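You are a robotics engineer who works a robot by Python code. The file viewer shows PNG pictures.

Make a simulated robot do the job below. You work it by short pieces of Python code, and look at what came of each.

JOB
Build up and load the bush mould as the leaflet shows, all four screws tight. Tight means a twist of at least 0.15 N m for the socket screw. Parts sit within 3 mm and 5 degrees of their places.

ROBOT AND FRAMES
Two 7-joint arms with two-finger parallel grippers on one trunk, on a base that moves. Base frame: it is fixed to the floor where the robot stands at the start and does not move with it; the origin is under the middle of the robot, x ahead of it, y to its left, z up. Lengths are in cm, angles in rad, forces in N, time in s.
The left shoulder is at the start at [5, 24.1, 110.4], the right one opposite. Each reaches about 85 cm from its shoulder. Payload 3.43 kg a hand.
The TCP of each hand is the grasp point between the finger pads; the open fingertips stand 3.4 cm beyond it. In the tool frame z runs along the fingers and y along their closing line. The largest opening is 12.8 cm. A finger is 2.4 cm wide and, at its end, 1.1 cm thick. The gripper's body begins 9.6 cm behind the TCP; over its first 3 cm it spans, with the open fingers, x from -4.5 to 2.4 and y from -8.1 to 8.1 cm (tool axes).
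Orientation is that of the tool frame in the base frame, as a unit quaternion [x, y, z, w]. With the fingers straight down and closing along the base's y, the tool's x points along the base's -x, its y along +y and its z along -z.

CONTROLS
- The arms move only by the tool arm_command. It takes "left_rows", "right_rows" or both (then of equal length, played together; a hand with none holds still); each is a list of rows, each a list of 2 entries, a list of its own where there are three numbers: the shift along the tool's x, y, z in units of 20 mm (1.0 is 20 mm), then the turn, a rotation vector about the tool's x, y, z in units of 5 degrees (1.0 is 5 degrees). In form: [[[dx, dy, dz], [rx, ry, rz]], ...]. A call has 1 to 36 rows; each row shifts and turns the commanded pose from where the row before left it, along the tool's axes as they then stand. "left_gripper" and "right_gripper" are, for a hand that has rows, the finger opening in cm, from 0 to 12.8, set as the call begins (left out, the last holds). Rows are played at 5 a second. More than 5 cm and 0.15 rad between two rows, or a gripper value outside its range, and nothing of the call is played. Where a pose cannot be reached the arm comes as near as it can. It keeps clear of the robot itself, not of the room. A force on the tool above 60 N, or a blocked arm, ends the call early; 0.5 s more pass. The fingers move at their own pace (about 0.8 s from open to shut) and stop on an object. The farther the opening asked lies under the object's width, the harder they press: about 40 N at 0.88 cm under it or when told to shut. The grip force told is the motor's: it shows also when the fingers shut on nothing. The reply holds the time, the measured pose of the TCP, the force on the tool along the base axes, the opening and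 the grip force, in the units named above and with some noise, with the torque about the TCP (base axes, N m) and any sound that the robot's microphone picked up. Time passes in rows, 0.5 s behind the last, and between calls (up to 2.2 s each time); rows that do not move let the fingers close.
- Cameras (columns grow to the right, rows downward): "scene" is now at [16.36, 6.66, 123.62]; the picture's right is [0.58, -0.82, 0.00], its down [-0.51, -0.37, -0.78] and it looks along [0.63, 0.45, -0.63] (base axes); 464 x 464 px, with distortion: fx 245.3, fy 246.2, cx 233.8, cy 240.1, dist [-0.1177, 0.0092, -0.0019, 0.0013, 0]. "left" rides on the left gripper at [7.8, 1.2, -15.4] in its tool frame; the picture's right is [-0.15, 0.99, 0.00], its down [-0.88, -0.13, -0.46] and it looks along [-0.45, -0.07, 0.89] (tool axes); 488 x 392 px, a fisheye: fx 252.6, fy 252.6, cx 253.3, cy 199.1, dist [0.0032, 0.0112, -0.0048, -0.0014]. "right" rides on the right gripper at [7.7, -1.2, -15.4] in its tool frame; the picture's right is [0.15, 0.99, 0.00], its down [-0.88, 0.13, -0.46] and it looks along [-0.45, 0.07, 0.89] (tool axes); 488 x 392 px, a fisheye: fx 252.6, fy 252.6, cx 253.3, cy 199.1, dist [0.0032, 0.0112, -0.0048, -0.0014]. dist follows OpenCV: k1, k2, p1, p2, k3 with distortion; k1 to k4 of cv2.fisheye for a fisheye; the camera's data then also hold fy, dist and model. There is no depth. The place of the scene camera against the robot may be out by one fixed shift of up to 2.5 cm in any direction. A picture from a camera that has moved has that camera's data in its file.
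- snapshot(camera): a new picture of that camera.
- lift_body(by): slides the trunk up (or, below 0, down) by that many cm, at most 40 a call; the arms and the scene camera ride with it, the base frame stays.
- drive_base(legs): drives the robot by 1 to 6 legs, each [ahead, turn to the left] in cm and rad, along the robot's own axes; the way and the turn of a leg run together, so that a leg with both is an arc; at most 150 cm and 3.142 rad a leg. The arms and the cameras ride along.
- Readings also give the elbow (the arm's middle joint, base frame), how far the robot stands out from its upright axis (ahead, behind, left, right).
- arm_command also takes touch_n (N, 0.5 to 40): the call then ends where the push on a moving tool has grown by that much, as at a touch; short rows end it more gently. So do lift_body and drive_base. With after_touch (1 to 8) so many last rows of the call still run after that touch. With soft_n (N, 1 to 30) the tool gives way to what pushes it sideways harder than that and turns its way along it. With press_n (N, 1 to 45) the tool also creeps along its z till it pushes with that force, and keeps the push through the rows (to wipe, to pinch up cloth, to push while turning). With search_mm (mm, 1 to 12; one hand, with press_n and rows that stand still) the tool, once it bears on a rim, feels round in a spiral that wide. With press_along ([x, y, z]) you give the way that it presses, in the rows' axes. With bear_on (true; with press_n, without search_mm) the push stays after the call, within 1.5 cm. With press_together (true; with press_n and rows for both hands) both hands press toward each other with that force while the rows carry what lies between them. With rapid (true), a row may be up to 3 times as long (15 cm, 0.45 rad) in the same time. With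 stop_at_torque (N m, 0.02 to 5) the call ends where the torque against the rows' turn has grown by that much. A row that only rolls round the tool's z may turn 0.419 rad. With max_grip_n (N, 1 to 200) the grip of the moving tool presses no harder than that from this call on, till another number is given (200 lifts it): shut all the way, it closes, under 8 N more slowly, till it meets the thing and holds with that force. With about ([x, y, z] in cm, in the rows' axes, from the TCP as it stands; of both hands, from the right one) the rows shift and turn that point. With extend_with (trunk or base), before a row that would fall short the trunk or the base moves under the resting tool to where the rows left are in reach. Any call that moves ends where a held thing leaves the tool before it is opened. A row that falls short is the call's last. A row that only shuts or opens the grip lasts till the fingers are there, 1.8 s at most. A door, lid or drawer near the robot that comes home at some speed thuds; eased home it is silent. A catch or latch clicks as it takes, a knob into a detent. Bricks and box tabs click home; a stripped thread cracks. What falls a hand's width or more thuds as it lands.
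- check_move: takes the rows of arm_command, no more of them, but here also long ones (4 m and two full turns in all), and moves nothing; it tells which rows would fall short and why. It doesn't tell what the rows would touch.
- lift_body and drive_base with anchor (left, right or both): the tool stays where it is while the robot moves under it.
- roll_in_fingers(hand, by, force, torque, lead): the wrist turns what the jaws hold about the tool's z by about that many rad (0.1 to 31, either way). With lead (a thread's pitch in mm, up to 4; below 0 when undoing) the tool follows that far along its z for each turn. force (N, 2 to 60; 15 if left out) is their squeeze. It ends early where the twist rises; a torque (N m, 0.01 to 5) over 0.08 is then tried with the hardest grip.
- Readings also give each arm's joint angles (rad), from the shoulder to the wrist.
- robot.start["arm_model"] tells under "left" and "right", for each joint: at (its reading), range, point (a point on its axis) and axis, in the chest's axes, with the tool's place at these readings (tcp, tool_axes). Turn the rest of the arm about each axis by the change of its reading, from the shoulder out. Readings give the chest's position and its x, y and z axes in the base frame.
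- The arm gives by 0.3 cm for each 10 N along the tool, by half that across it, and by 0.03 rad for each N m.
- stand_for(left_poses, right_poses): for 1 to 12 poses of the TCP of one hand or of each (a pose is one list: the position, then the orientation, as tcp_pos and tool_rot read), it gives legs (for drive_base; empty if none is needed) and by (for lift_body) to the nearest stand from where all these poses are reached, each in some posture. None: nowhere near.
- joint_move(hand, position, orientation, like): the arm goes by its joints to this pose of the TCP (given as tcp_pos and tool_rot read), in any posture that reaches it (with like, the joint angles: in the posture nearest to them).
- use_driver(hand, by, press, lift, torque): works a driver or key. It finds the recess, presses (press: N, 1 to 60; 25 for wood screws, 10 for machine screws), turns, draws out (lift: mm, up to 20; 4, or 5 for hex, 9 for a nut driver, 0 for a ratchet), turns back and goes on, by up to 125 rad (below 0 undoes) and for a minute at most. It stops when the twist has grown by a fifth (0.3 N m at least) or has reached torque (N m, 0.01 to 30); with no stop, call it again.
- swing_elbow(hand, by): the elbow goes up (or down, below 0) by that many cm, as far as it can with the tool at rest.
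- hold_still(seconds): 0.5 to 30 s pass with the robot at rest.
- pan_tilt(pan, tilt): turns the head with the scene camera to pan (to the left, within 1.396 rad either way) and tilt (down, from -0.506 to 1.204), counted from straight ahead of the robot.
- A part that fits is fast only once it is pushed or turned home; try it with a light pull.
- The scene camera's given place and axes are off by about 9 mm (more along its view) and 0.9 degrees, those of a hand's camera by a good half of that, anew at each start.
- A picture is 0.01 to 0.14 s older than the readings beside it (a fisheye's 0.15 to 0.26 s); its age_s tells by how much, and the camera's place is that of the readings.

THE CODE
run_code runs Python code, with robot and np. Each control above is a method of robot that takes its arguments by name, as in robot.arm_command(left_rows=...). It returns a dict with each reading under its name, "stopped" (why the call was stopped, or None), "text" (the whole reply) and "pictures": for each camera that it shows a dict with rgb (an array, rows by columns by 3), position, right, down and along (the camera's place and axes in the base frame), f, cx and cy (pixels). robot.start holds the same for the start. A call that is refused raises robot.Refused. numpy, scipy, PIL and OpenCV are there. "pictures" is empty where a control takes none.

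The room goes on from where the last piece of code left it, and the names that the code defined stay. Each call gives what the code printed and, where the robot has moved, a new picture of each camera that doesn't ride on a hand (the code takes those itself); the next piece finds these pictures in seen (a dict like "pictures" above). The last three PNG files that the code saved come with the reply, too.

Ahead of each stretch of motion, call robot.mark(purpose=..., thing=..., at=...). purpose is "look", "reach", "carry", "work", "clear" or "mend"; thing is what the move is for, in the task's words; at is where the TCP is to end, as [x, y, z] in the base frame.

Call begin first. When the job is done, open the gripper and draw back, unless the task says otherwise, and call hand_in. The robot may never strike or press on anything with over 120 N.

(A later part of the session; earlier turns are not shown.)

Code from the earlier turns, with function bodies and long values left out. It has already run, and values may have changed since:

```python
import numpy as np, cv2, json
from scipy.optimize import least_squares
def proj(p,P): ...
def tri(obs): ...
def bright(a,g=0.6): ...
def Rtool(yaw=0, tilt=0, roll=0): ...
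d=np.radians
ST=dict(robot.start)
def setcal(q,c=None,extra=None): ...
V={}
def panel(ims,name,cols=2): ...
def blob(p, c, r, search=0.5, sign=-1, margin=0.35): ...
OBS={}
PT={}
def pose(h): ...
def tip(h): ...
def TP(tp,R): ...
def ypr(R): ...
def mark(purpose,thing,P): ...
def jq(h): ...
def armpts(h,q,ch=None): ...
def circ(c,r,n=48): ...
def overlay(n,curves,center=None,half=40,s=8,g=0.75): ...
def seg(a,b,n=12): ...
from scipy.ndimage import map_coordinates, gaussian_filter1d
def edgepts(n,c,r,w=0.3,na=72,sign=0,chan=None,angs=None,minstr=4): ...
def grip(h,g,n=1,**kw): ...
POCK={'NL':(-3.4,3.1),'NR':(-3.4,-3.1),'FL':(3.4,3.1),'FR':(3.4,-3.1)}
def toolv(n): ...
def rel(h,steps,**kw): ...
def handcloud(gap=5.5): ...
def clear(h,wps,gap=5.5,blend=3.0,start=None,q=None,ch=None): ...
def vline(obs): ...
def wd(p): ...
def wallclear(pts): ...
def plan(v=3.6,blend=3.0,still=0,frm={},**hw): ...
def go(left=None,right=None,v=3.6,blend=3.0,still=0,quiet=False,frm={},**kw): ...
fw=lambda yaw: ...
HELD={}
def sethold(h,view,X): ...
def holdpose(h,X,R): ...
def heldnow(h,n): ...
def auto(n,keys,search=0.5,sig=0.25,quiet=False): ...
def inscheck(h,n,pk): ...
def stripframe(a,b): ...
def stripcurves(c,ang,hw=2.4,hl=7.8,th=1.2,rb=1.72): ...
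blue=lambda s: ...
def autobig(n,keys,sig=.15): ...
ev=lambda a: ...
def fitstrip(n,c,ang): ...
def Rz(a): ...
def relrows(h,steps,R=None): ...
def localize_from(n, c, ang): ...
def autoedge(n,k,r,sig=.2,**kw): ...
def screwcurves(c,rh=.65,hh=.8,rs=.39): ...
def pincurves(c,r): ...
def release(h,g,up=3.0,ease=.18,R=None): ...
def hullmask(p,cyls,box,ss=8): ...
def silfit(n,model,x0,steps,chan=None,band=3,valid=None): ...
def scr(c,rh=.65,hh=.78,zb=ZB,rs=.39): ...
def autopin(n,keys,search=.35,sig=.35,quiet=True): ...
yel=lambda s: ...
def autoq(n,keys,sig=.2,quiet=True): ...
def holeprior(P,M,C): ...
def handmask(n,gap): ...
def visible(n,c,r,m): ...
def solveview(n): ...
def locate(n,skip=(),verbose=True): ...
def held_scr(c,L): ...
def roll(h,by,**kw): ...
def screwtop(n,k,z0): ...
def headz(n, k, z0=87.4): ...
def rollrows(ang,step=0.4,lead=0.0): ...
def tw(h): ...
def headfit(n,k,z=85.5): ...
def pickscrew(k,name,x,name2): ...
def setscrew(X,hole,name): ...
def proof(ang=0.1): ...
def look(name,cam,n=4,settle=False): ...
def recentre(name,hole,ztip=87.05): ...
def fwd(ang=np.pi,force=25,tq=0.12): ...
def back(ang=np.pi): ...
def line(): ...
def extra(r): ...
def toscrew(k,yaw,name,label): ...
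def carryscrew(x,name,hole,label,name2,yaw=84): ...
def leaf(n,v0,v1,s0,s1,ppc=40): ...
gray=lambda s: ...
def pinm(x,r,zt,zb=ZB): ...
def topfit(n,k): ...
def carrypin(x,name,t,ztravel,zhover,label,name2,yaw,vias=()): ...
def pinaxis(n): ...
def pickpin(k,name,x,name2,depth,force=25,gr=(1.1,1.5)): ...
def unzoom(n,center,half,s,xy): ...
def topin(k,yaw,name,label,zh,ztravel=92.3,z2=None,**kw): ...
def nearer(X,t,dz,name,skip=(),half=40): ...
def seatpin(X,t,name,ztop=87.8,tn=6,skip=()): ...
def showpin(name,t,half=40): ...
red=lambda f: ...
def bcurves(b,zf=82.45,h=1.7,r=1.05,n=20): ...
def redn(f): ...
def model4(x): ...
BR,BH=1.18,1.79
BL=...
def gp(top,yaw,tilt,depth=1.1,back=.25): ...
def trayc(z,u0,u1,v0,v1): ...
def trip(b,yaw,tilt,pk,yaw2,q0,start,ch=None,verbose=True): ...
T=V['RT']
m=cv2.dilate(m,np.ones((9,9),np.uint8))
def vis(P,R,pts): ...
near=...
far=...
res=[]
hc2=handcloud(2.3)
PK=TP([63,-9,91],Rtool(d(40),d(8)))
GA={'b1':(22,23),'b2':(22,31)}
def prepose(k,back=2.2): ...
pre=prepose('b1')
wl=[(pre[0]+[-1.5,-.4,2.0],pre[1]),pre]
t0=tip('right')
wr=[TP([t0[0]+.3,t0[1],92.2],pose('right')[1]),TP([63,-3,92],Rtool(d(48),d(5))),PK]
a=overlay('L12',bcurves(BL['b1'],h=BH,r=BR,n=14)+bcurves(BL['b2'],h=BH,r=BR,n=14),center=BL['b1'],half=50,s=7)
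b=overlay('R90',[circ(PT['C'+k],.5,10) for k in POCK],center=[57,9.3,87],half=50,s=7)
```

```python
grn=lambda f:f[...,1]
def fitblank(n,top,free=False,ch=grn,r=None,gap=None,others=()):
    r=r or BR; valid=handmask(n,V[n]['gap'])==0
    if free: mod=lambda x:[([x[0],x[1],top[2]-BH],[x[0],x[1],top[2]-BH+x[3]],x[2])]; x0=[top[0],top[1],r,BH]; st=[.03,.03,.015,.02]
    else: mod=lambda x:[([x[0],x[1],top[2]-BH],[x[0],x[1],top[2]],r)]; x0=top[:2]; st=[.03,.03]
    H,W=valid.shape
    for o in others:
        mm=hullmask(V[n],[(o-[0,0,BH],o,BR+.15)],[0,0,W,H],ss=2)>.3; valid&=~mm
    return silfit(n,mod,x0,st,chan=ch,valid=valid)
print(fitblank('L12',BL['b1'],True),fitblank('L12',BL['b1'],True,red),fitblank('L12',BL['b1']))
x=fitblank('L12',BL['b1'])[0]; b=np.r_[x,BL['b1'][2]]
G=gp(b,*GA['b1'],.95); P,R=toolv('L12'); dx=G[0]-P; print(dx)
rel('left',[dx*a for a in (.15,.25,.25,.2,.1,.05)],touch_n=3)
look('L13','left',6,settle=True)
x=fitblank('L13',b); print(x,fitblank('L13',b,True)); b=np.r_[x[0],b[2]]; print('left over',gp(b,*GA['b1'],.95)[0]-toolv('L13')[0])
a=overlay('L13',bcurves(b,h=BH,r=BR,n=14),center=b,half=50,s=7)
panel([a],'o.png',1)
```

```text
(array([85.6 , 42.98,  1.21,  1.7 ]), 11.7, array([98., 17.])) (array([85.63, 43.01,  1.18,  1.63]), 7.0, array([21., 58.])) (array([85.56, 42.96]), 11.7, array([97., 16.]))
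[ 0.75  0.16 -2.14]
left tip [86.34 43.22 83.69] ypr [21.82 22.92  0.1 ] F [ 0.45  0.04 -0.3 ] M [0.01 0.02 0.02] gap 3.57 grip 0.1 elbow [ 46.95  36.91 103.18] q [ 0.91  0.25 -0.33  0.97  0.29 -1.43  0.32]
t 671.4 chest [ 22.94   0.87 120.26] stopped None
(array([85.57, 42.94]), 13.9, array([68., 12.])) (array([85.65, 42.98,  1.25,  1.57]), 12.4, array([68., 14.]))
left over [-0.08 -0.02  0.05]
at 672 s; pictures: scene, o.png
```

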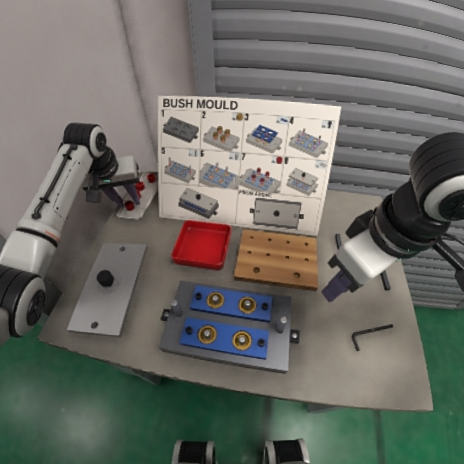

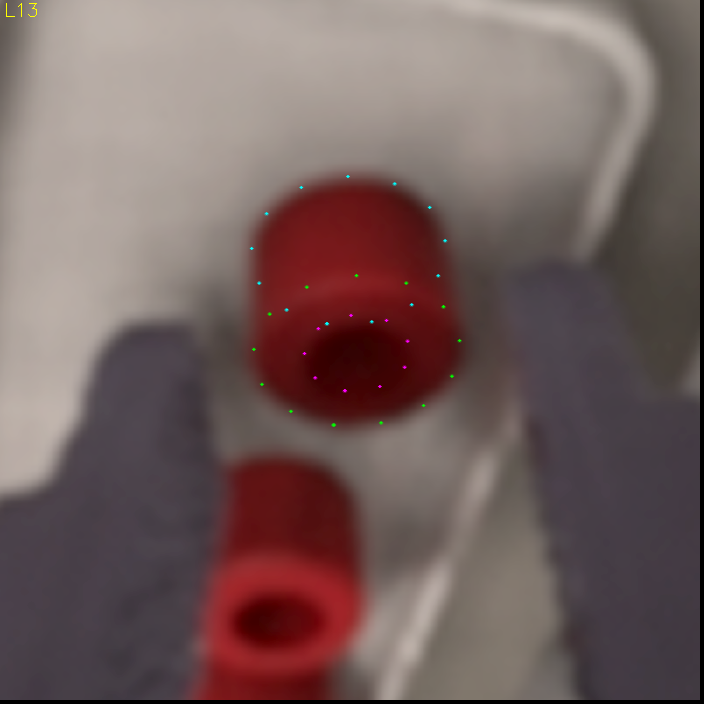

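```python
grip('left',0,4,max_grip_n=12)
look('L14','left',6)
x=fitblank('L14',b); print(x,fitblank('L14',b,ch=red))
sethold('left','L13',b); print(HELD['left'])
sethold('left','L14',np.r_[x[0],b[2]]); print(HELD['left'])
a=overlay('L14',bcurves(np.r_[x[0],b[2]],h=BH,r=BR,n=14),center=b,half=40,s=9,g=.6)
panel([a],'o.png',1)
```

```text
left tip [86.33 43.21 83.68] ypr [21.92 23.02  0.03] F [ 0.35 -0.47  0.5 ] M [0.03 0.05 0.03] gap 2.36 grip 9.8 elbow [ 46.95  36.91 103.18] q [ 0.91  0.25 -0.33  0.97  0.29 -1.43  0.32]
t 673.8 chest [ 22.94   0.87 120.26] stopped None
(array([85.62, 42.91]), 7.8, array([78., 11.])) (array([85.67, 42.9 ]), 4.4, array([15., 44.]))
[0.65 0.01 2.54]
[ 0.62 -0.04  2.54]
at 674 s; pictures: scene, o.png
```

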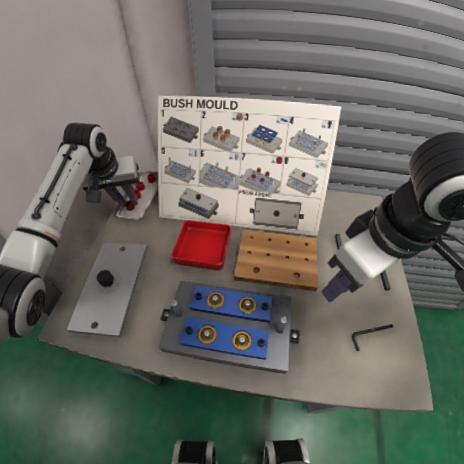

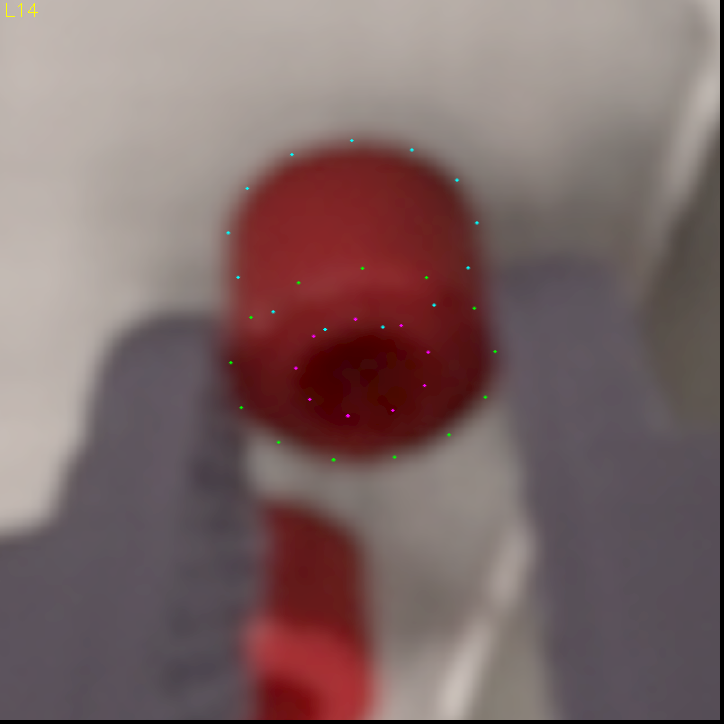

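```python
def carryblank(b,view,pk,yaw2,nl,nr,zh=90.2):
    Rg=toolv(view)[1]; y0=ypr(Rg)[0]; c=PT['C'+pk]; Ry=lambda y:Rz(d(y-y0))@Rg
    wl=[holdpose('left',b+[0,0,3.2],Rg),holdpose('left',[min(b[0]-6,80),41.2,91],Ry(y0*.8)),holdpose('left',[c[0],c[1],94.0],Ry(yaw2)),holdpose('left',[c[0],c[1],zh],Ry(yaw2))]
    clear('left',wl,2.4,blend=2.2)
    mark('carry','red blank',holdpose('left',c,Ry(yaw2))[0])
    go(left=wl,v=3.4,blend=2.2,frm={'left':view})
    return seeblank(pk,nl,nr)
def seeblank(pk,nl,nr):
    look(nl,'left',6,settle=True); look(nr,'right',6); locate(nl,skip=('q'+pk,)); locate(nr,skip=('q'+pk,))
    X=heldnow('left',nl); c=PT['C'+pk]; print('top',X,'corr',(c-X)[:2])
    showblank(X,pk,nl,nr); return X
def showblank(X,pk,nl,nr):
    c=PT['C'+pk]; cv=[circ(X,BR,20),circ(X-[0,0,BH],BR,20),circ(X,.62,12),circ(c,.5,12),circ(PT['q'+pk],1.68,20)]
    panel([overlay(nl,cv,center=(X+c)/2-[0,0,.8],half=48,s=8,g=.7),overlay(nr,cv,center=(X+c)/2-[0,0,.8],half=32,s=12,g=.7)],'o.png')
b=np.r_[x[0],b[2]]
X=carryblank(b,'L14','NL',-65,'L15','R91')
```

```text
left leaflet 5.5 wall 1.9 arm axis to wall 10.7 ikerr 0.00 q [ 0.49  0.46 -0.68  2.36  0.95 -1.87 -0.09] elbow [35.87 40.6  96.03] low elbow 96.2
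left tip [53.74 11.62 89.48] ypr [-64.96  22.67   0.36] F [ 0.08  0.72 -0.4 ] M [-0.03  0.01  0.01] gap 2.36 grip 9.7 elbow [ 37.67  45.42 100.79] q [ 0.68  0.62 -0.89  2.37  1.06 -1.68  0.05]
t 677.8 chest [ 22.94   0.87 120.2 ] stopped None
L15 marks ['qFL'] rms 0.02 extra [-0.06  0.04  0.02] tip [53.78 11.58 89.55] ypr [-64.92  22.76   0.19]
R91 marks ['qNR', 'qFL', 'qFR'] rms 0.06 extra [0.01 0.06 0.04] tip [62.98 -8.59 90.98] ypr [39.84  7.83 -0.23]
top [53.36 12.38 90.1 ] corr [0.2  0.03]
at 678 s; pictures: scene, o.png
```

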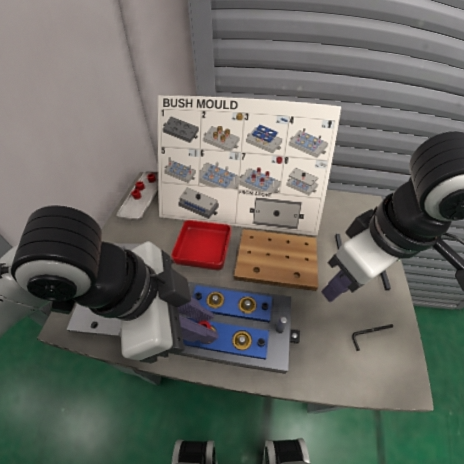

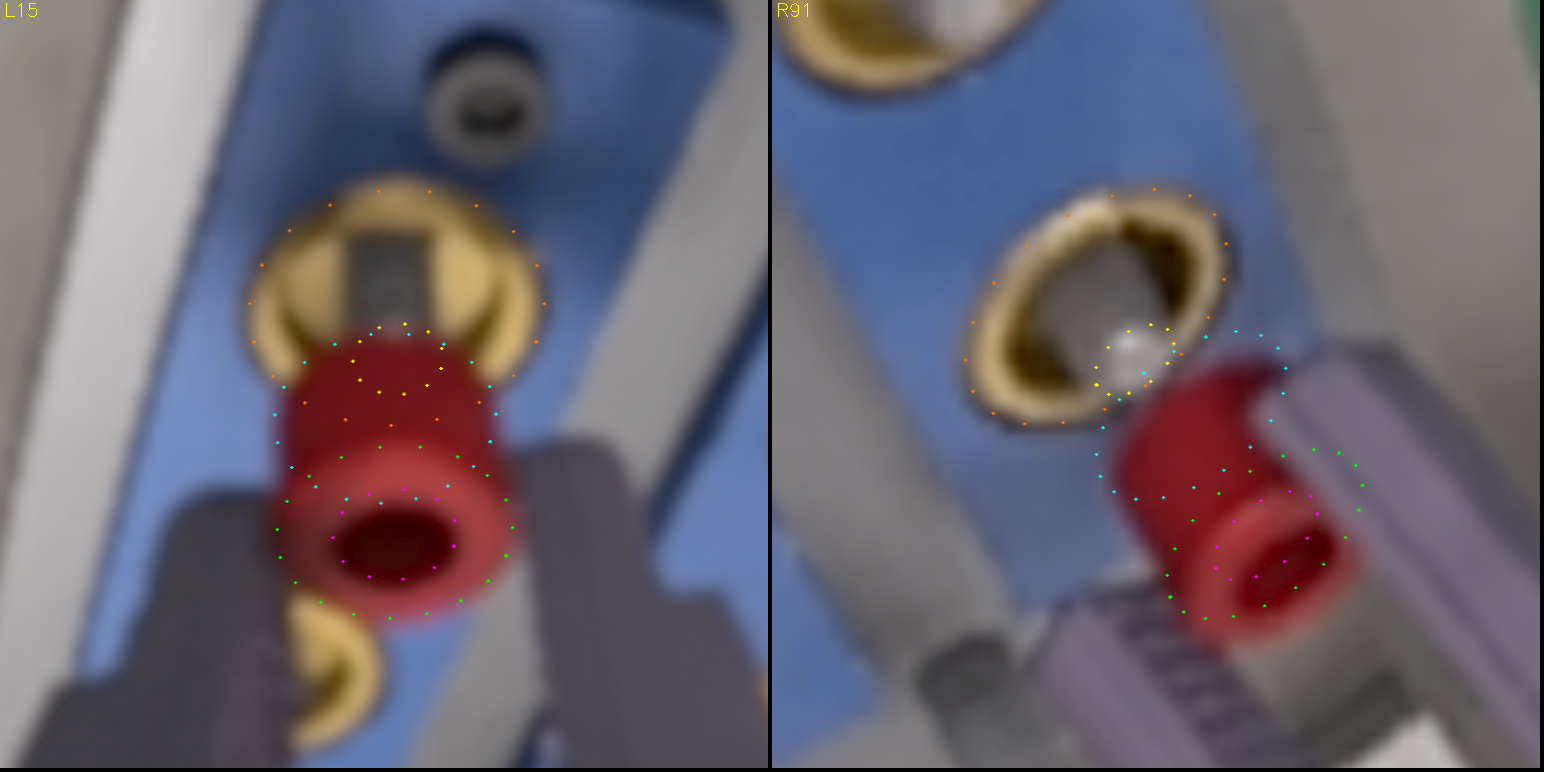

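```python
def locate2(n,skip=()):
    # view fit on whatever arcs of the brass rings can be seen
    h=V[n]['cam']; m=handmask(n,V[n]['gap'])
    f32=V[n]['f32']; m=m|(((f32[...,0]-f32[...,1])/(f32[...,0]+f32[...,1]+10))>.3).astype(np.uint8)
    m=cv2.dilate(m,np.ones((5,5),np.uint8)); H,W=m.shape
    for rnd,w in enumerate((.4,.25,.2)):
        for k in [k for k in OBS if k[0]==n]: del OBS[k]
        info={}
        for p in POCK:
            if p in skip: continue
            c=PT['q'+p]; u=proj(V[n],c)[0]
            if not(0<u[0]<W and 0<u[1]<H): continue
            e=edgepts(n,c,1.68,sign=-1,chan=yel,w=w,minstr=3)
            if len(e)<10: continue
            e=np.array(e)[:,:2]; uv=proj(V[n],np.c_[e,np.full(len(e),c[2])]).round().astype(int)
            ok=(uv[:,0]>1)&(uv[:,0]<W-2)&(uv[:,1]>1)&(uv[:,1]<H-2); ok[ok]=m[uv[ok,1],uv[ok,0]]==0; e=e[ok]
            if len(e)<22: continue
            s=least_squares(lambda t:np.hypot(e[:,0]-t[0],e[:,1]-t[1])-1.68,c[:2],loss='cauchy',f_scale=.03)
            md=np.median(abs(s.fun)); info[p]=(len(e),round(float(md),3))
            if md<.035: OBS[n,'q'+p]=(proj(V[n],np.r_[s.x,c[2]])[0],.2 if len(e)>45 else .35)
        e=solveview(n)
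    P,R=toolv(n); print(n,info,{k:np.round(v,2).tolist() for k,v in (e or {}).items()},'extra',V[n].get('extra',np.zeros(6))[:3],'tip',P+3.4*R[:,2],ypr(R))
def borefit(n,X,search=.6):
    q=dict(V[n]); q['f32']=np.repeat(V[n]['f32'][...,0:1],3,2)
    uv,i=blob(q,X,.6,search=search,sign=-1,margin=.2); return uv,i
def stereo(nl,nr,X):
    for it in range(2):
        ul,il=borefit(nl,X,.6 if it==0 else .25); ur,ir=borefit(nr,X,.7 if it==0 else .25)
        X,e=tri([(V[nl],ul),(V[nr],ur)])
    print('bore',X,'resid',e,'r',round(il['r'],2),round(ir['r'],2),'con',round(il['con']),round(ir['con']))
    return X
locate2('L15'); locate2('R91')
X=heldnow('left','L15'); print(X)
Xs=stereo('L15','R91',X)
showblank(Xs+[0,0,.05],'NL','L15','R91')
```

```text
L15 {'NL': (49, 0.015), 'FL': (72, 0.01)} {'qNL': [0.09, 0.02], 'qFL': [-0.11, -0.01]} extra [-0.03  0.03  0.1 ] tip [53.83 11.54 89.5 ] [-64.93  22.76   0.19]
R91 {'NL': (62, 0.012), 'NR': (72, 0.013), 'FL': (72, 0.011), 'FR': (72, 0.007)} {'qNL': [0.02, 0.01], 'qNR': [-0.1, 0.03], 'qFL': [0.09, -0.03], 'qFR': [0.0, 0.01]} extra [0.01 0.06 0.03] tip [62.98 -8.59 90.98] [39.83  7.83 -0.22]
[53.41 12.34 90.04]
bore [53.41 12.57 90.49] resid [array([-0.5, -0.1]), array([-0.2,  0.2])] r 0.76 0.63 con -198 -52
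at 678 s; pictures: o.png
```

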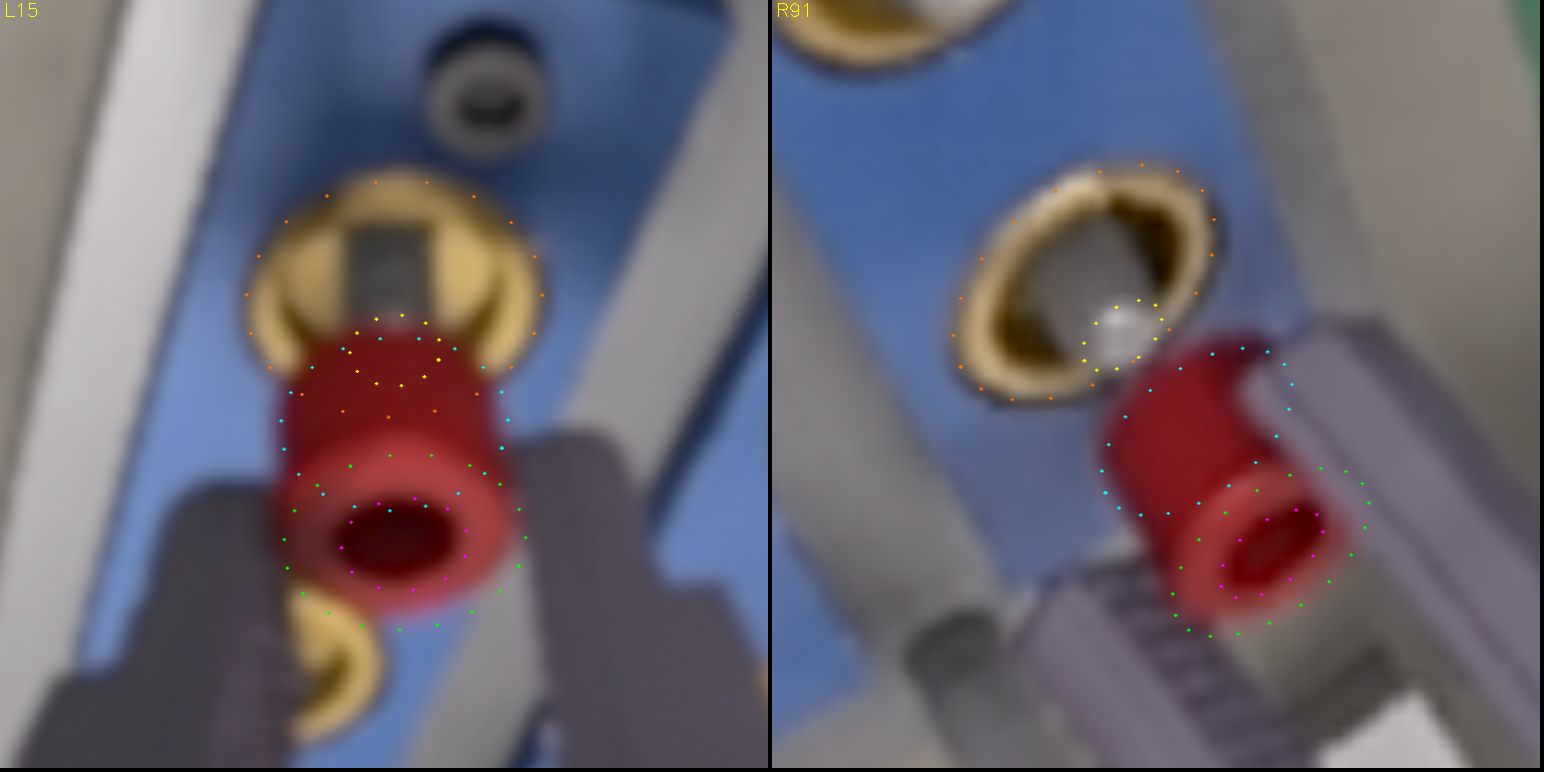

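```python
blu=lambda f:f[...,2]
# screw heads from the right-hand views
SH={p:np.array([PT['k'+p][0],PT['k'+p][1],87.15]) for p in POCK}
print(SH)
def headfit(n,p,r=.7,zt=87.15):
    valid=handmask(n,V[n]['gap'])==0
    return silfit(n,lambda x:[([x[0],x[1],86.37],[x[0],x[1],zt],r)],SH[p][:2],[.03,.03],chan=blu,valid=valid,band=2)
for n in ('R70','R72','R76','R78','R80','R82','R85','R87','R90','R91','L15'):
    m=handmask(n,V[n]['gap']); s=n
    for p in POCK:
        if visible(n,SH[p]-[0,0,.4],1.1,m):
            x,rms,k=headfit(n,p); s+='  %s %s %.0f'%(p,np.round(x-SH[p][:2],2),rms)
    print(s)
panel([overlay('L15',[circ(SH[p],.7,10) for p in POCK]+[circ(PT['C'+p],.5,8) for p in POCK]+[circ(PT['G1'],.53,8)],center=[57,13,87],half=100,s=6,g=.7)],'o.png',1)
```

```text
{'NL': array([53.63, 15.72, 87.15]), 'NR': array([53.61,  2.93, 87.15]), 'FL': array([60.37, 15.7 , 87.15]), 'FR': array([60.34,  2.91, 87.15])}
R70  NL [-0.13  0.03] 13  NR [-0.1   0.06] 12  FL [-0.09  0.02] 12  FR [-0.06  0.06] 11
R72  NR [0.02 0.02] 12  FR [0.05 0.04] 8
R76  NL [-0.08  0.05] 13  NR [-0.04  0.05] 12  FL [0.   0.06] 13  FR [-0.02  0.08] 11
R78  NR [0.   0.03] 7  FR [0.09 0.04] 8
R80  NL [-0.06  0.07] 12  NR [-0.09  0.09] 11  FL [-0.01  0.08] 12  FR [-0.02  0.08] 10
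R82  NL [-0.03  0.05] 10  NR [-0.04  0.01] 14  FR [0.05 0.03] 12
R85  NR [-0.06 -0.17] 14  FR [-0.02  0.04] 15
R87  NL [0.04 0.03] 12  NR [ 0.01 -0.01] 8  FR [-0.    0.06] 7
R90  NL [0.02 0.06] 9  NR [0.05 0.03] 16  FL [-0.03  0.04] 10  FR [0.05 0.01] 12
R91  NL [-0.05  0.  ] 13  NR [0.04 0.07] 11  FL [-0.05  0.06] 10  FR [-0.07 -0.02] 11
L15  NL [ 0.06 -0.07] 8  FL [ 0.08 -0.02] 10
at 678 s; pictures: o.png
```

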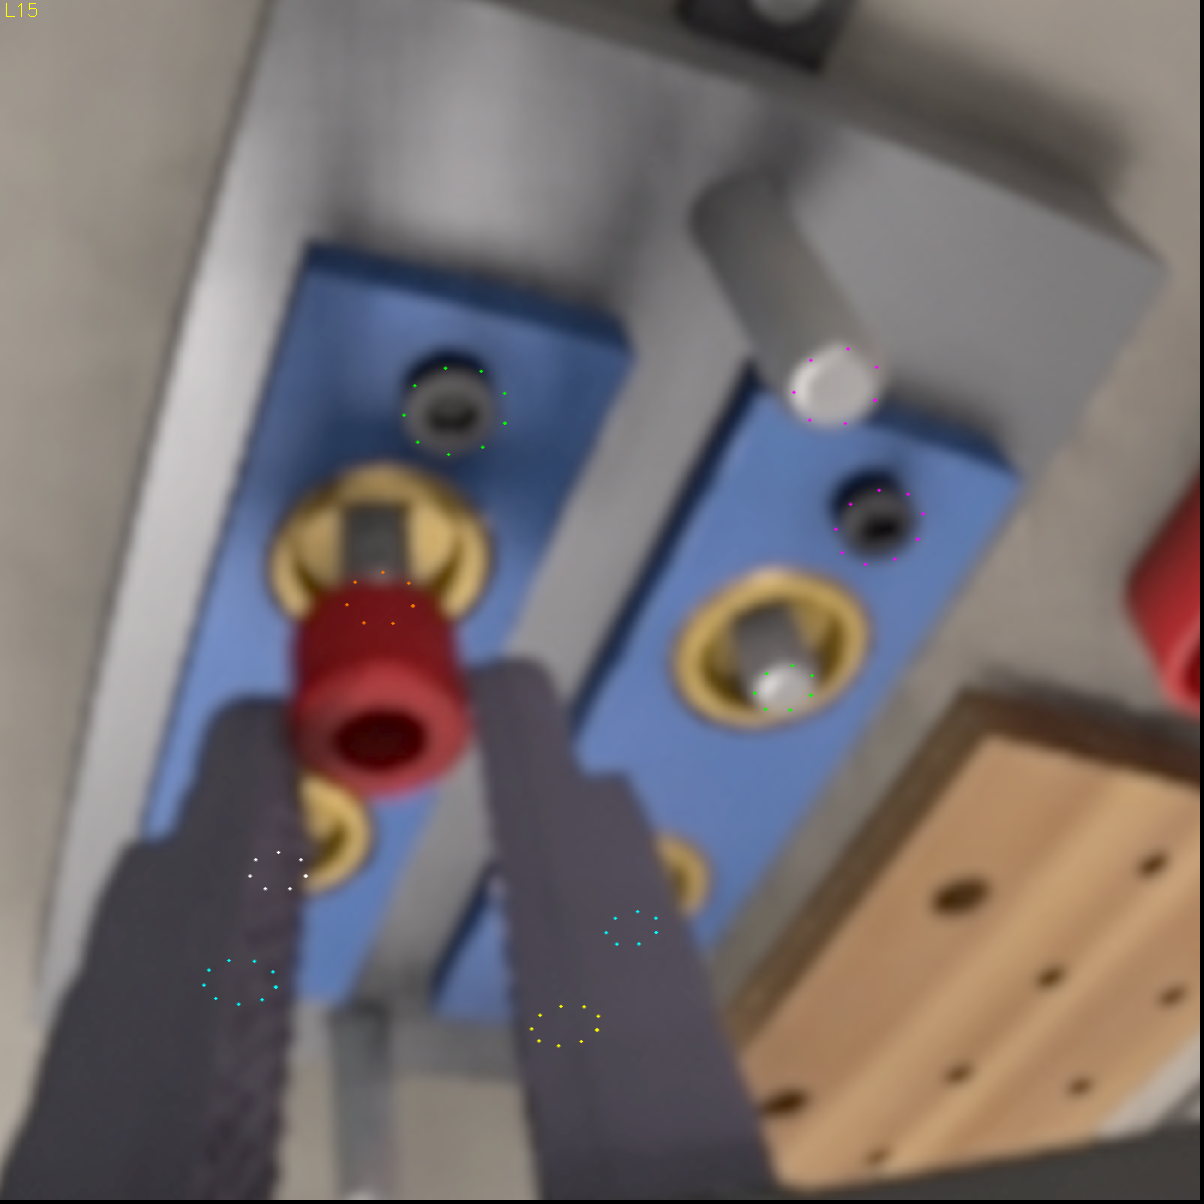

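```python
def fingermask(n,P,R,gap,grow=.12):
    H,W=V[n]['rgb'].shape[:2]; m=np.zeros((H,W),np.uint8)
    for s in (1,-1):
        c=np.array([[x,s*y,z] for x in (-1.2-grow,1.2+grow) for y in (gap/2-grow,gap/2+1.3) for z in (3.4+grow,-3)])
        cv2.fillConvexPoly(m,cv2.convexHull(np.round(proj(V[n],P+c@R.T)).astype(np.int32)),1)
    return m
nred=lambda f:100*np.clip((f[...,0]-f[...,1])/(f[...,0]+f[...,1]+10),.05,.45)
def blankray(n,X,nl,ch,r=1.19,h=1.74):
    P,R=toolv(nl); valid=fingermask(n,P,R,V[nl]['gap'])==0
    a=X-V[n]['position']; a/=np.linalg.norm(a); e1=np.cross(a,[0,0,1]); e1/=np.linalg.norm(e1); e2=np.cross(a,e1)
    def mod(x):
        t=X+x[0]*e1+x[1]*e2; return [(t-[0,0,h-.1],t-[0,0,.1],r),(t-[0,0,h],t,r-.1)]
    x,rms,k=silfit(n,mod,[0,0],[.03,.03],chan=ch,valid=valid,band=3)
    return proj(V[n],X+x[0]*e1+x[1]*e2)[0],rms,k
def stereo(nl,nr,X,verbose=True):
    out=[]
    for ch,nm in ((nred,'nred'),(grn,'green'),(lambda f:f[...,0]-f[...,1],'r-g')):
        ul,a1,k1=blankray(nl,X,nl,ch); ur,a2,k2=blankray(nr,X,nl,ch)
        Y,e=tri([(V[nl],ul),(V[nr],ur)]); out.append(Y)
        if verbose: print(nm,Y,e,a1,k1,a2,k2)
    return np.median(out,0)
Xs=stereo('L15','R91',np.array([53.38,12.55,90.35]))
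print(Xs,Xs-heldnow('left','L15'))
showblank(Xs,'NL','L15','R91')
```

```text
nred [53.37 12.48 90.24] [array([-0.3, -0. ]), array([-0.1,  0.1])] 8.3 [16. 46.] 5.5 [14. 46.]
green [53.36 12.53 90.26] [array([-0.1, -0. ]), array([-0.,  0.])] 16.9 [74. 17.] 10.9 [59.  7.]
r-g [53.32 12.46 90.38] [array([0.3, 0. ]), array([ 0.1, -0.1])] 16.6 [21. 69.] 11.8 [18. 74.]
[53.36 12.48 90.26] [-0.05  0.14  0.22]
at 678 s; pictures: o.png
```

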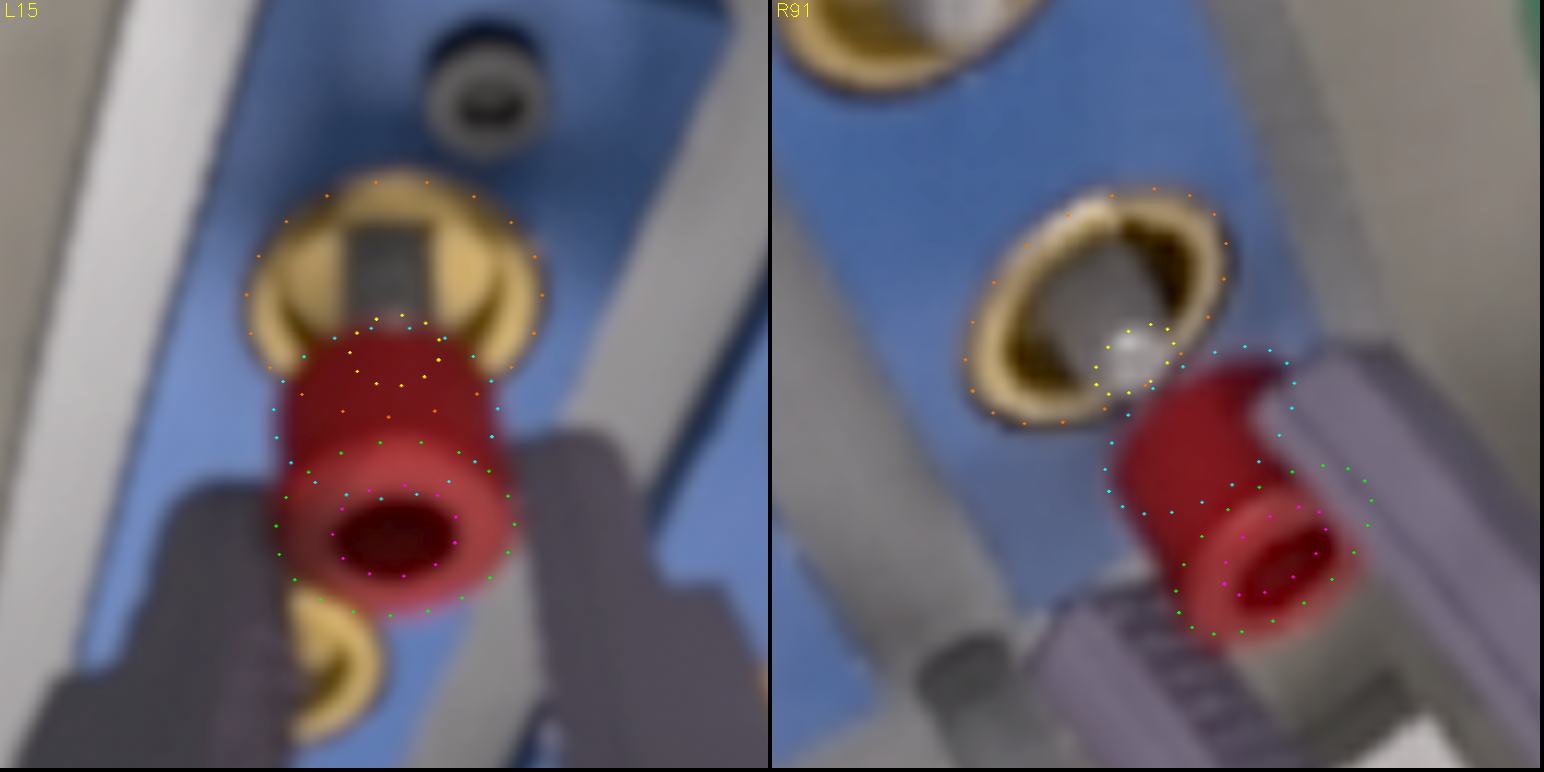

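```python
def blankpts(X,ax=np.array([0,0,1.]),r=1.2,h=1.78,c=.12):
    e1=np.cross(ax,[0,1.,0]); e1/=np.linalg.norm(e1); e2=np.cross(ax,e1); t=np.linspace(0,2*np.pi,72,endpoint=False)[:,None]; rg=np.cos(t)*e1+np.sin(t)*e2
    return np.concatenate([X-ax*z+rr*rg for z,rr in ((0,r-c),(c,r),(h-c,r),(h,r-c))])
def support(n,X,dirs,**kw): return (proj(V[n],blankpts(X,**kw))@dirs.T).max(0)
def blankedges(n,X,nl,w=3.0):
    uv=proj(V[n],blankpts(X)); hull=cv2.convexHull(uv.astype(np.float32))[:,0]; cen=hull.mean(0)
    seg_=np.r_[hull,hull[:1]]; L=np.r_[0,np.cumsum(np.linalg.norm(np.diff(seg_,axis=0),axis=1))]; s=np.linspace(0,L[-1],60,endpoint=False)
    at=lambda s:np.stack([np.interp(s%L[-1],L,seg_[:,j]) for j in (0,1)],1)
    p=at(s); tg=at(s+1)-at(s-1); nr=np.stack([tg[:,1],-tg[:,0]],1); nr/=np.linalg.norm(nr,axis=1)[:,None]; nr*=np.sign(((p-cen)*nr).sum(1))[:,None]
    P,R=toolv(nl); m=fingermask(n,P,R,V[nl]['gap'],.02) if n!=nl else fingermask(n,P,R,V[nl]['gap'],.02)
    f=V[n]['f32']; out=[]; ts=np.linspace(-w,w,31)
    for a,b in zip(p,nr):
        q=a+b*1.0
        if m[int(round(q[1])),int(round(q[0]))]: continue
        xy=a+ts[:,None]*b; pr=np.stack([map_coordinates(f[...,j],[xy[:,1],xy[:,0]],order=1) for j in range(3)],1)
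        pr=(pr/255)**1.0
        ci,co=pr[:4].mean(0),pr[-4:].mean(0); dv=co-ci
        if np.linalg.norm(dv)<.12 or (ci[0]-ci[1])/(ci[0]+ci[1]+.04)<.25: continue
        al=(pr-ci)@dv/(dv@dv); i=np.argmax(al>.5)
        if i<2: continue
        t=ts[i-1]+(ts[1]-ts[0])*(.5-al[i-1])/(al[i]-al[i-1]); out.append(np.r_[a+t*b,b])
    return np.array(out)
def stereo(nl,nr,X,tilt=False,show_=True):
    X=np.array(X,float); x=np.r_[X,0,0,0,0]
    AX=lambda x:np.array([x[5],x[6],1])/np.linalg.norm([x[5],x[6],1])
    for it in range(3):
        E={n:blankedges(n,x[:3],nl) for n in (nl,nr)}
        def f(x): return np.concatenate([((E[n][:,:2]*E[n][:,2:]).sum(1)-support(n,x[:3],E[n][:,2:],ax=AX(x))-x[3+i])/.25 for i,n in enumerate((nl,nr))]+[x[3:5]/.3,x[5:7]/(.1 if tilt else .001)])
        s=least_squares(f,x,loss='soft_l1',f_scale=1.); x=s.x
    print('blank top',x[:3],'grow px',x[3:5],'tilt deg',np.degrees(x[5:7]),'n',[len(e) for e in E.values()],'rms px %.2f'%(.25*np.sqrt(np.mean(s.fun**2))))
    stereo.E=E; stereo.ax=AX(x)
    return x[:3]
def showblank(X,pk,nl,nr,E=None):
    c=PT['C'+pk]; cv=[circ(X,BR-.1,20),circ(X-[0,0,BH],BR-.1,20),circ(X,.62,12),circ(c,.5,12),circ(PT['q'+pk],1.68,20)]; ims=[]
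    for n,half,s in ((nl,48,8),(nr,32,12)):
        cen=(X+c)/2-[0,0,.8]; im=overlay(n,cv,center=cen,half=half,s=s,g=.7)
        if E:
            c0=proj(V[n],cen)[0]; o=np.array([int(c0[0]-half),int(c0[1]-half)])
            for e in E[n]:
                q=(e[:2]-o)*s+(s-1)/2; cv2.circle(im,(int(q[0]),int(q[1])),2,(255,255,255),-1)
        ims.append(im)
    panel(ims,'o.png')
Xs=stereo('L15','R91',[53.36,12.55,90.35],tilt=True)
Xs=stereo('L15','R91',[53.36,12.55,90.35])
print(Xs-heldnow('left','L15'))
showblank(Xs,'NL','L15','R91',stereo.E)
```

```text
blank top [53.36 12.52 90.28] grow px [ 0.42 -0.06] tilt deg [ 0.02 -0.08] n [41, 30] rms px 0.49
blank top [53.36 12.52 90.28] grow px [0.41 0.01] tilt deg [-0.  0.] n [40, 30] rms px 0.47
[-0.05  0.18  0.24]
at 678 s; pictures: o.png
```

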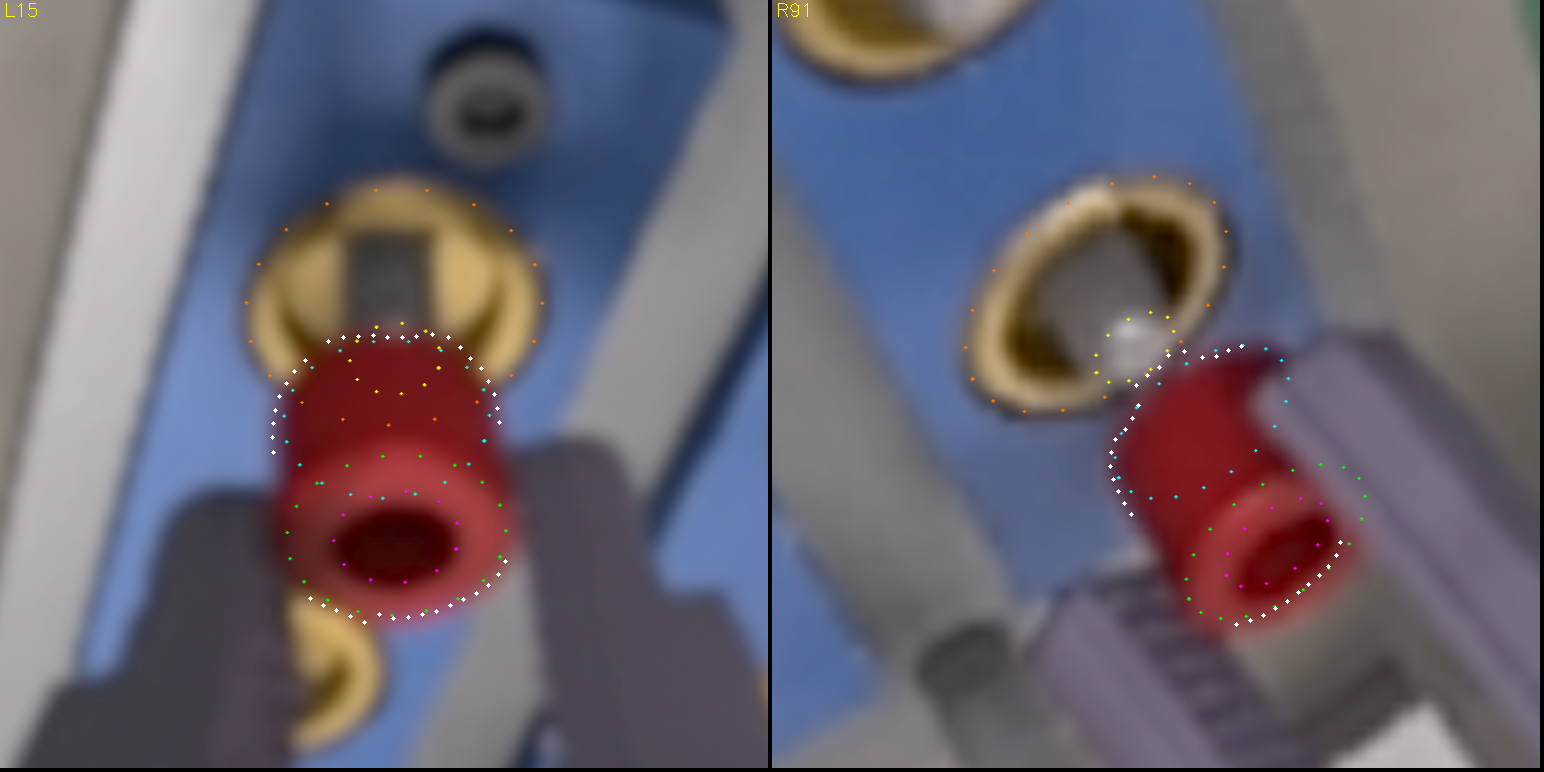

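```python
def blankedges(n,X,nl,w=2.6):
    uv=proj(V[n],blankpts(X)); hull=cv2.convexHull(uv.astype(np.float32))[:,0]; cen=hull.mean(0)
    seg_=np.r_[hull,hull[:1]]; L=np.r_[0,np.cumsum(np.linalg.norm(np.diff(seg_,axis=0),axis=1))]; s=np.linspace(0,L[-1],60,endpoint=False)
    at=lambda s:np.stack([np.interp(s%L[-1],L,seg_[:,j]) for j in (0,1)],1)
    p=at(s); tg=at(s+1)-at(s-1); nr=np.stack([tg[:,1],-tg[:,0]],1); nr/=np.linalg.norm(nr,axis=1)[:,None]; nr*=np.sign(((p-cen)*nr).sum(1))[:,None]
    P,R=toolv(nl); m=fingermask(n,P,R,V[nl]['gap'],.02)
    f=V[n]['f32']; g=cv2.GaussianBlur(f[...,0]-f[...,1],(0,0),.5); out=[]; ts=np.linspace(-w,w,41)
    x0,y0=(cen-40).astype(int).clip(0); sub=g[y0:y0+80,x0:x0+80]
    for a,b in zip(p,nr):
        q=a+b*1.0
        if m[int(round(q[1])),int(round(q[0]))]: continue
        xy=a+ts[:,None]*b; pr=map_coordinates(sub,[xy[:,1]-y0,xy[:,0]-x0],order=3,mode='nearest')
        gr=-gaussian_filter1d(pr,3,order=1,mode='nearest')/(ts[1]-ts[0]); i=np.argmax(gr)
        if i<3 or i>37 or gr[i]<5: continue
        o=0.5*(gr[i-1]-gr[i+1])/(gr[i-1]-2*gr[i]+gr[i+1]-1e-9); out.append(np.r_[a+(ts[i]+o*(ts[1]-ts[0]))*b,b])
    return np.array(out)
Xs=stereo('L15','R91',[53.36,12.55,90.35],tilt=True)
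Xs=stereo('L15','R91',[53.36,12.55,90.35])
print(Xs-heldnow('left','L15'))
showblank(Xs,'NL','L15','R91',stereo.E)
```

```text
blank top [53.34 12.57 90.39] grow px [0.25 0.61] tilt deg [ 0. -0.] n [39, 28] rms px 0.53
blank top [53.34 12.58 90.39] grow px [0.35 0.75] tilt deg [-0.  0.] n [39, 28] rms px 0.53
[-0.07  0.24  0.34]
at 678 s; pictures: o.png
```

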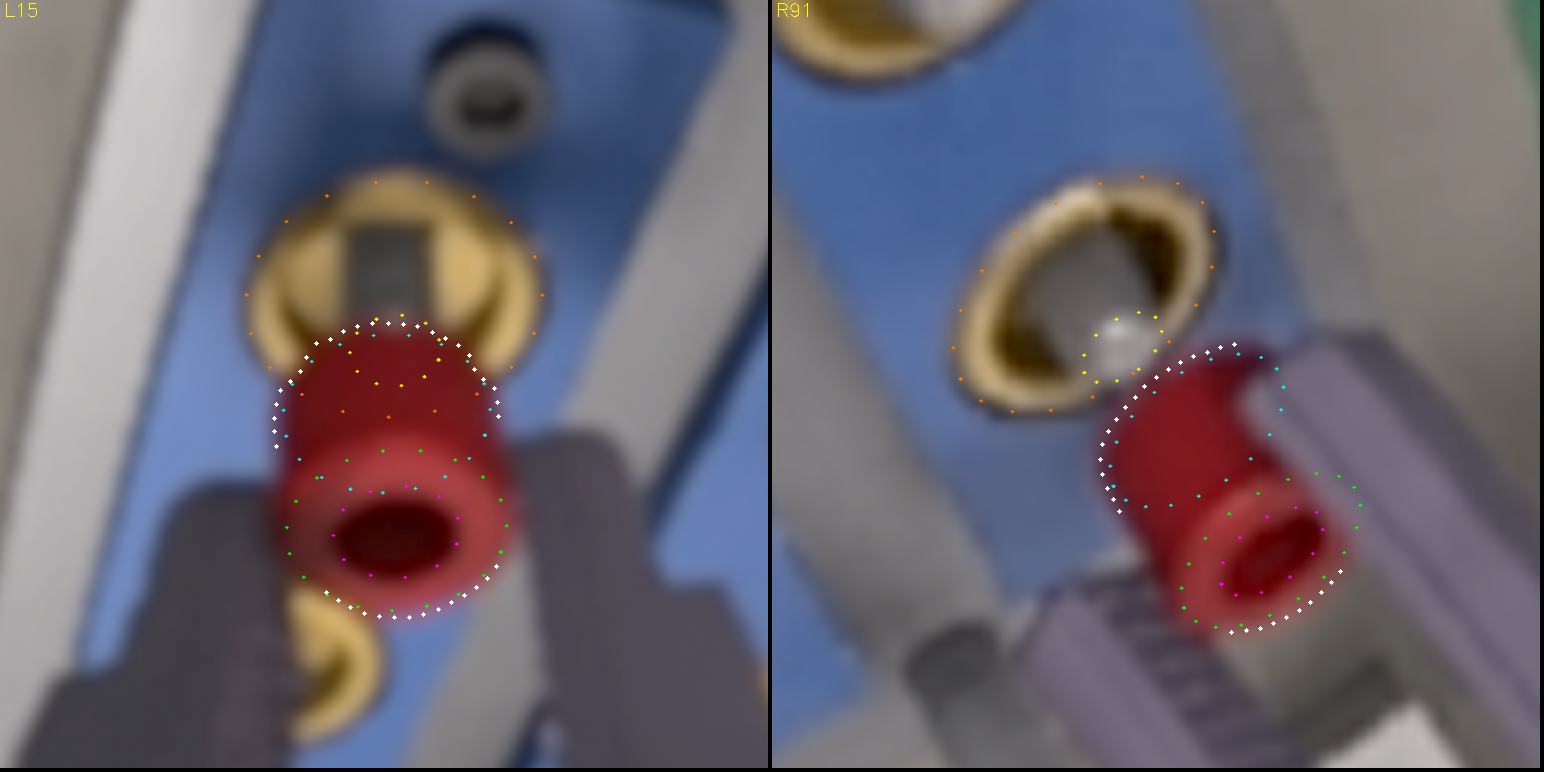

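```python
sethold('left','L15',Xs); print(HELD['left'])
def seeblank(pk,nl,nr,upd_=False):
    look(nl,'left',6,settle=True); look(nr,'right',6); locate2(nl); locate2(nr)
    X0=heldnow('left',nl); c=PT['C'+pk]
    X=stereo(nl,nr,X0); print('model',X0,'stereo',X,'corr',(c-X)[:2])
    showblank(X,pk,nl,nr,stereo.E); return X
def nearblank(X,pk,nl,nr,z=89.4):
    dx=(PT['C'+pk]-X)[:2]; dz=z-X[2]
    rel('left',[[dx[0]*.5,dx[1]*.5,dz*.3],[dx[0]*.4,dx[1]*.4,dz*.4],[dx[0]*.1,dx[1]*.1,dz*.3]],quiet=True)
    return seeblank(pk,nl,nr)
X=nearblank(Xs,'NL','L16','R92')
P,R=toolv('L16'); g=V['L16']['gap']
fc=[P+np.concatenate([seg([-1.2,s*y,3.4],[1.2,s*y,3.4],8),seg([1.2,s*y,3.4],[1.2,s*y,1],8),seg([-1.2,s*y,3.4],[-1.2,s*y,1],8)])@R.T for s in (1,-1) for y in (g/2,g/2+1.1)]
panel([overlay('R92',fc,center=X,half=36,s=11,g=.7),overlay('L16',fc,center=X,half=44,s=9,g=.7)],'o2.png')
```

```text
[ 0.72 -0.01  2.13]
L16 {'NL': (49, 0.018), 'FL': (72, 0.014)} {'qNL': [0.02, 0.15], 'qFL': [0.0, -0.19]} extra [ 0.06 -0.05  0.02] tip [54.07 11.24 88.56] [-64.82  22.89   0.15]
R92 {'NL': (49, 0.013), 'NR': (72, 0.012), 'FL': (72, 0.011), 'FR': (72, 0.008)} {'qNL': [0.07, 0.05], 'qNR': [-0.14, 0.03], 'qFL': [0.08, -0.05], 'qFR': [-0.0, -0.0]} extra [0.   0.06 0.02] tip [62.98 -8.6  91.  ] [39.84  7.83 -0.21]
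blank top [53.52 12.28 89.48] grow px [0.5  0.84] tilt deg [-0.  0.] n [40, 28] rms px 0.62
model [53.58 12.28 89.45] stereo [53.52 12.28 89.48] corr [0.04 0.13]
at 680 s; pictures: scene, o.png, o2.png
```

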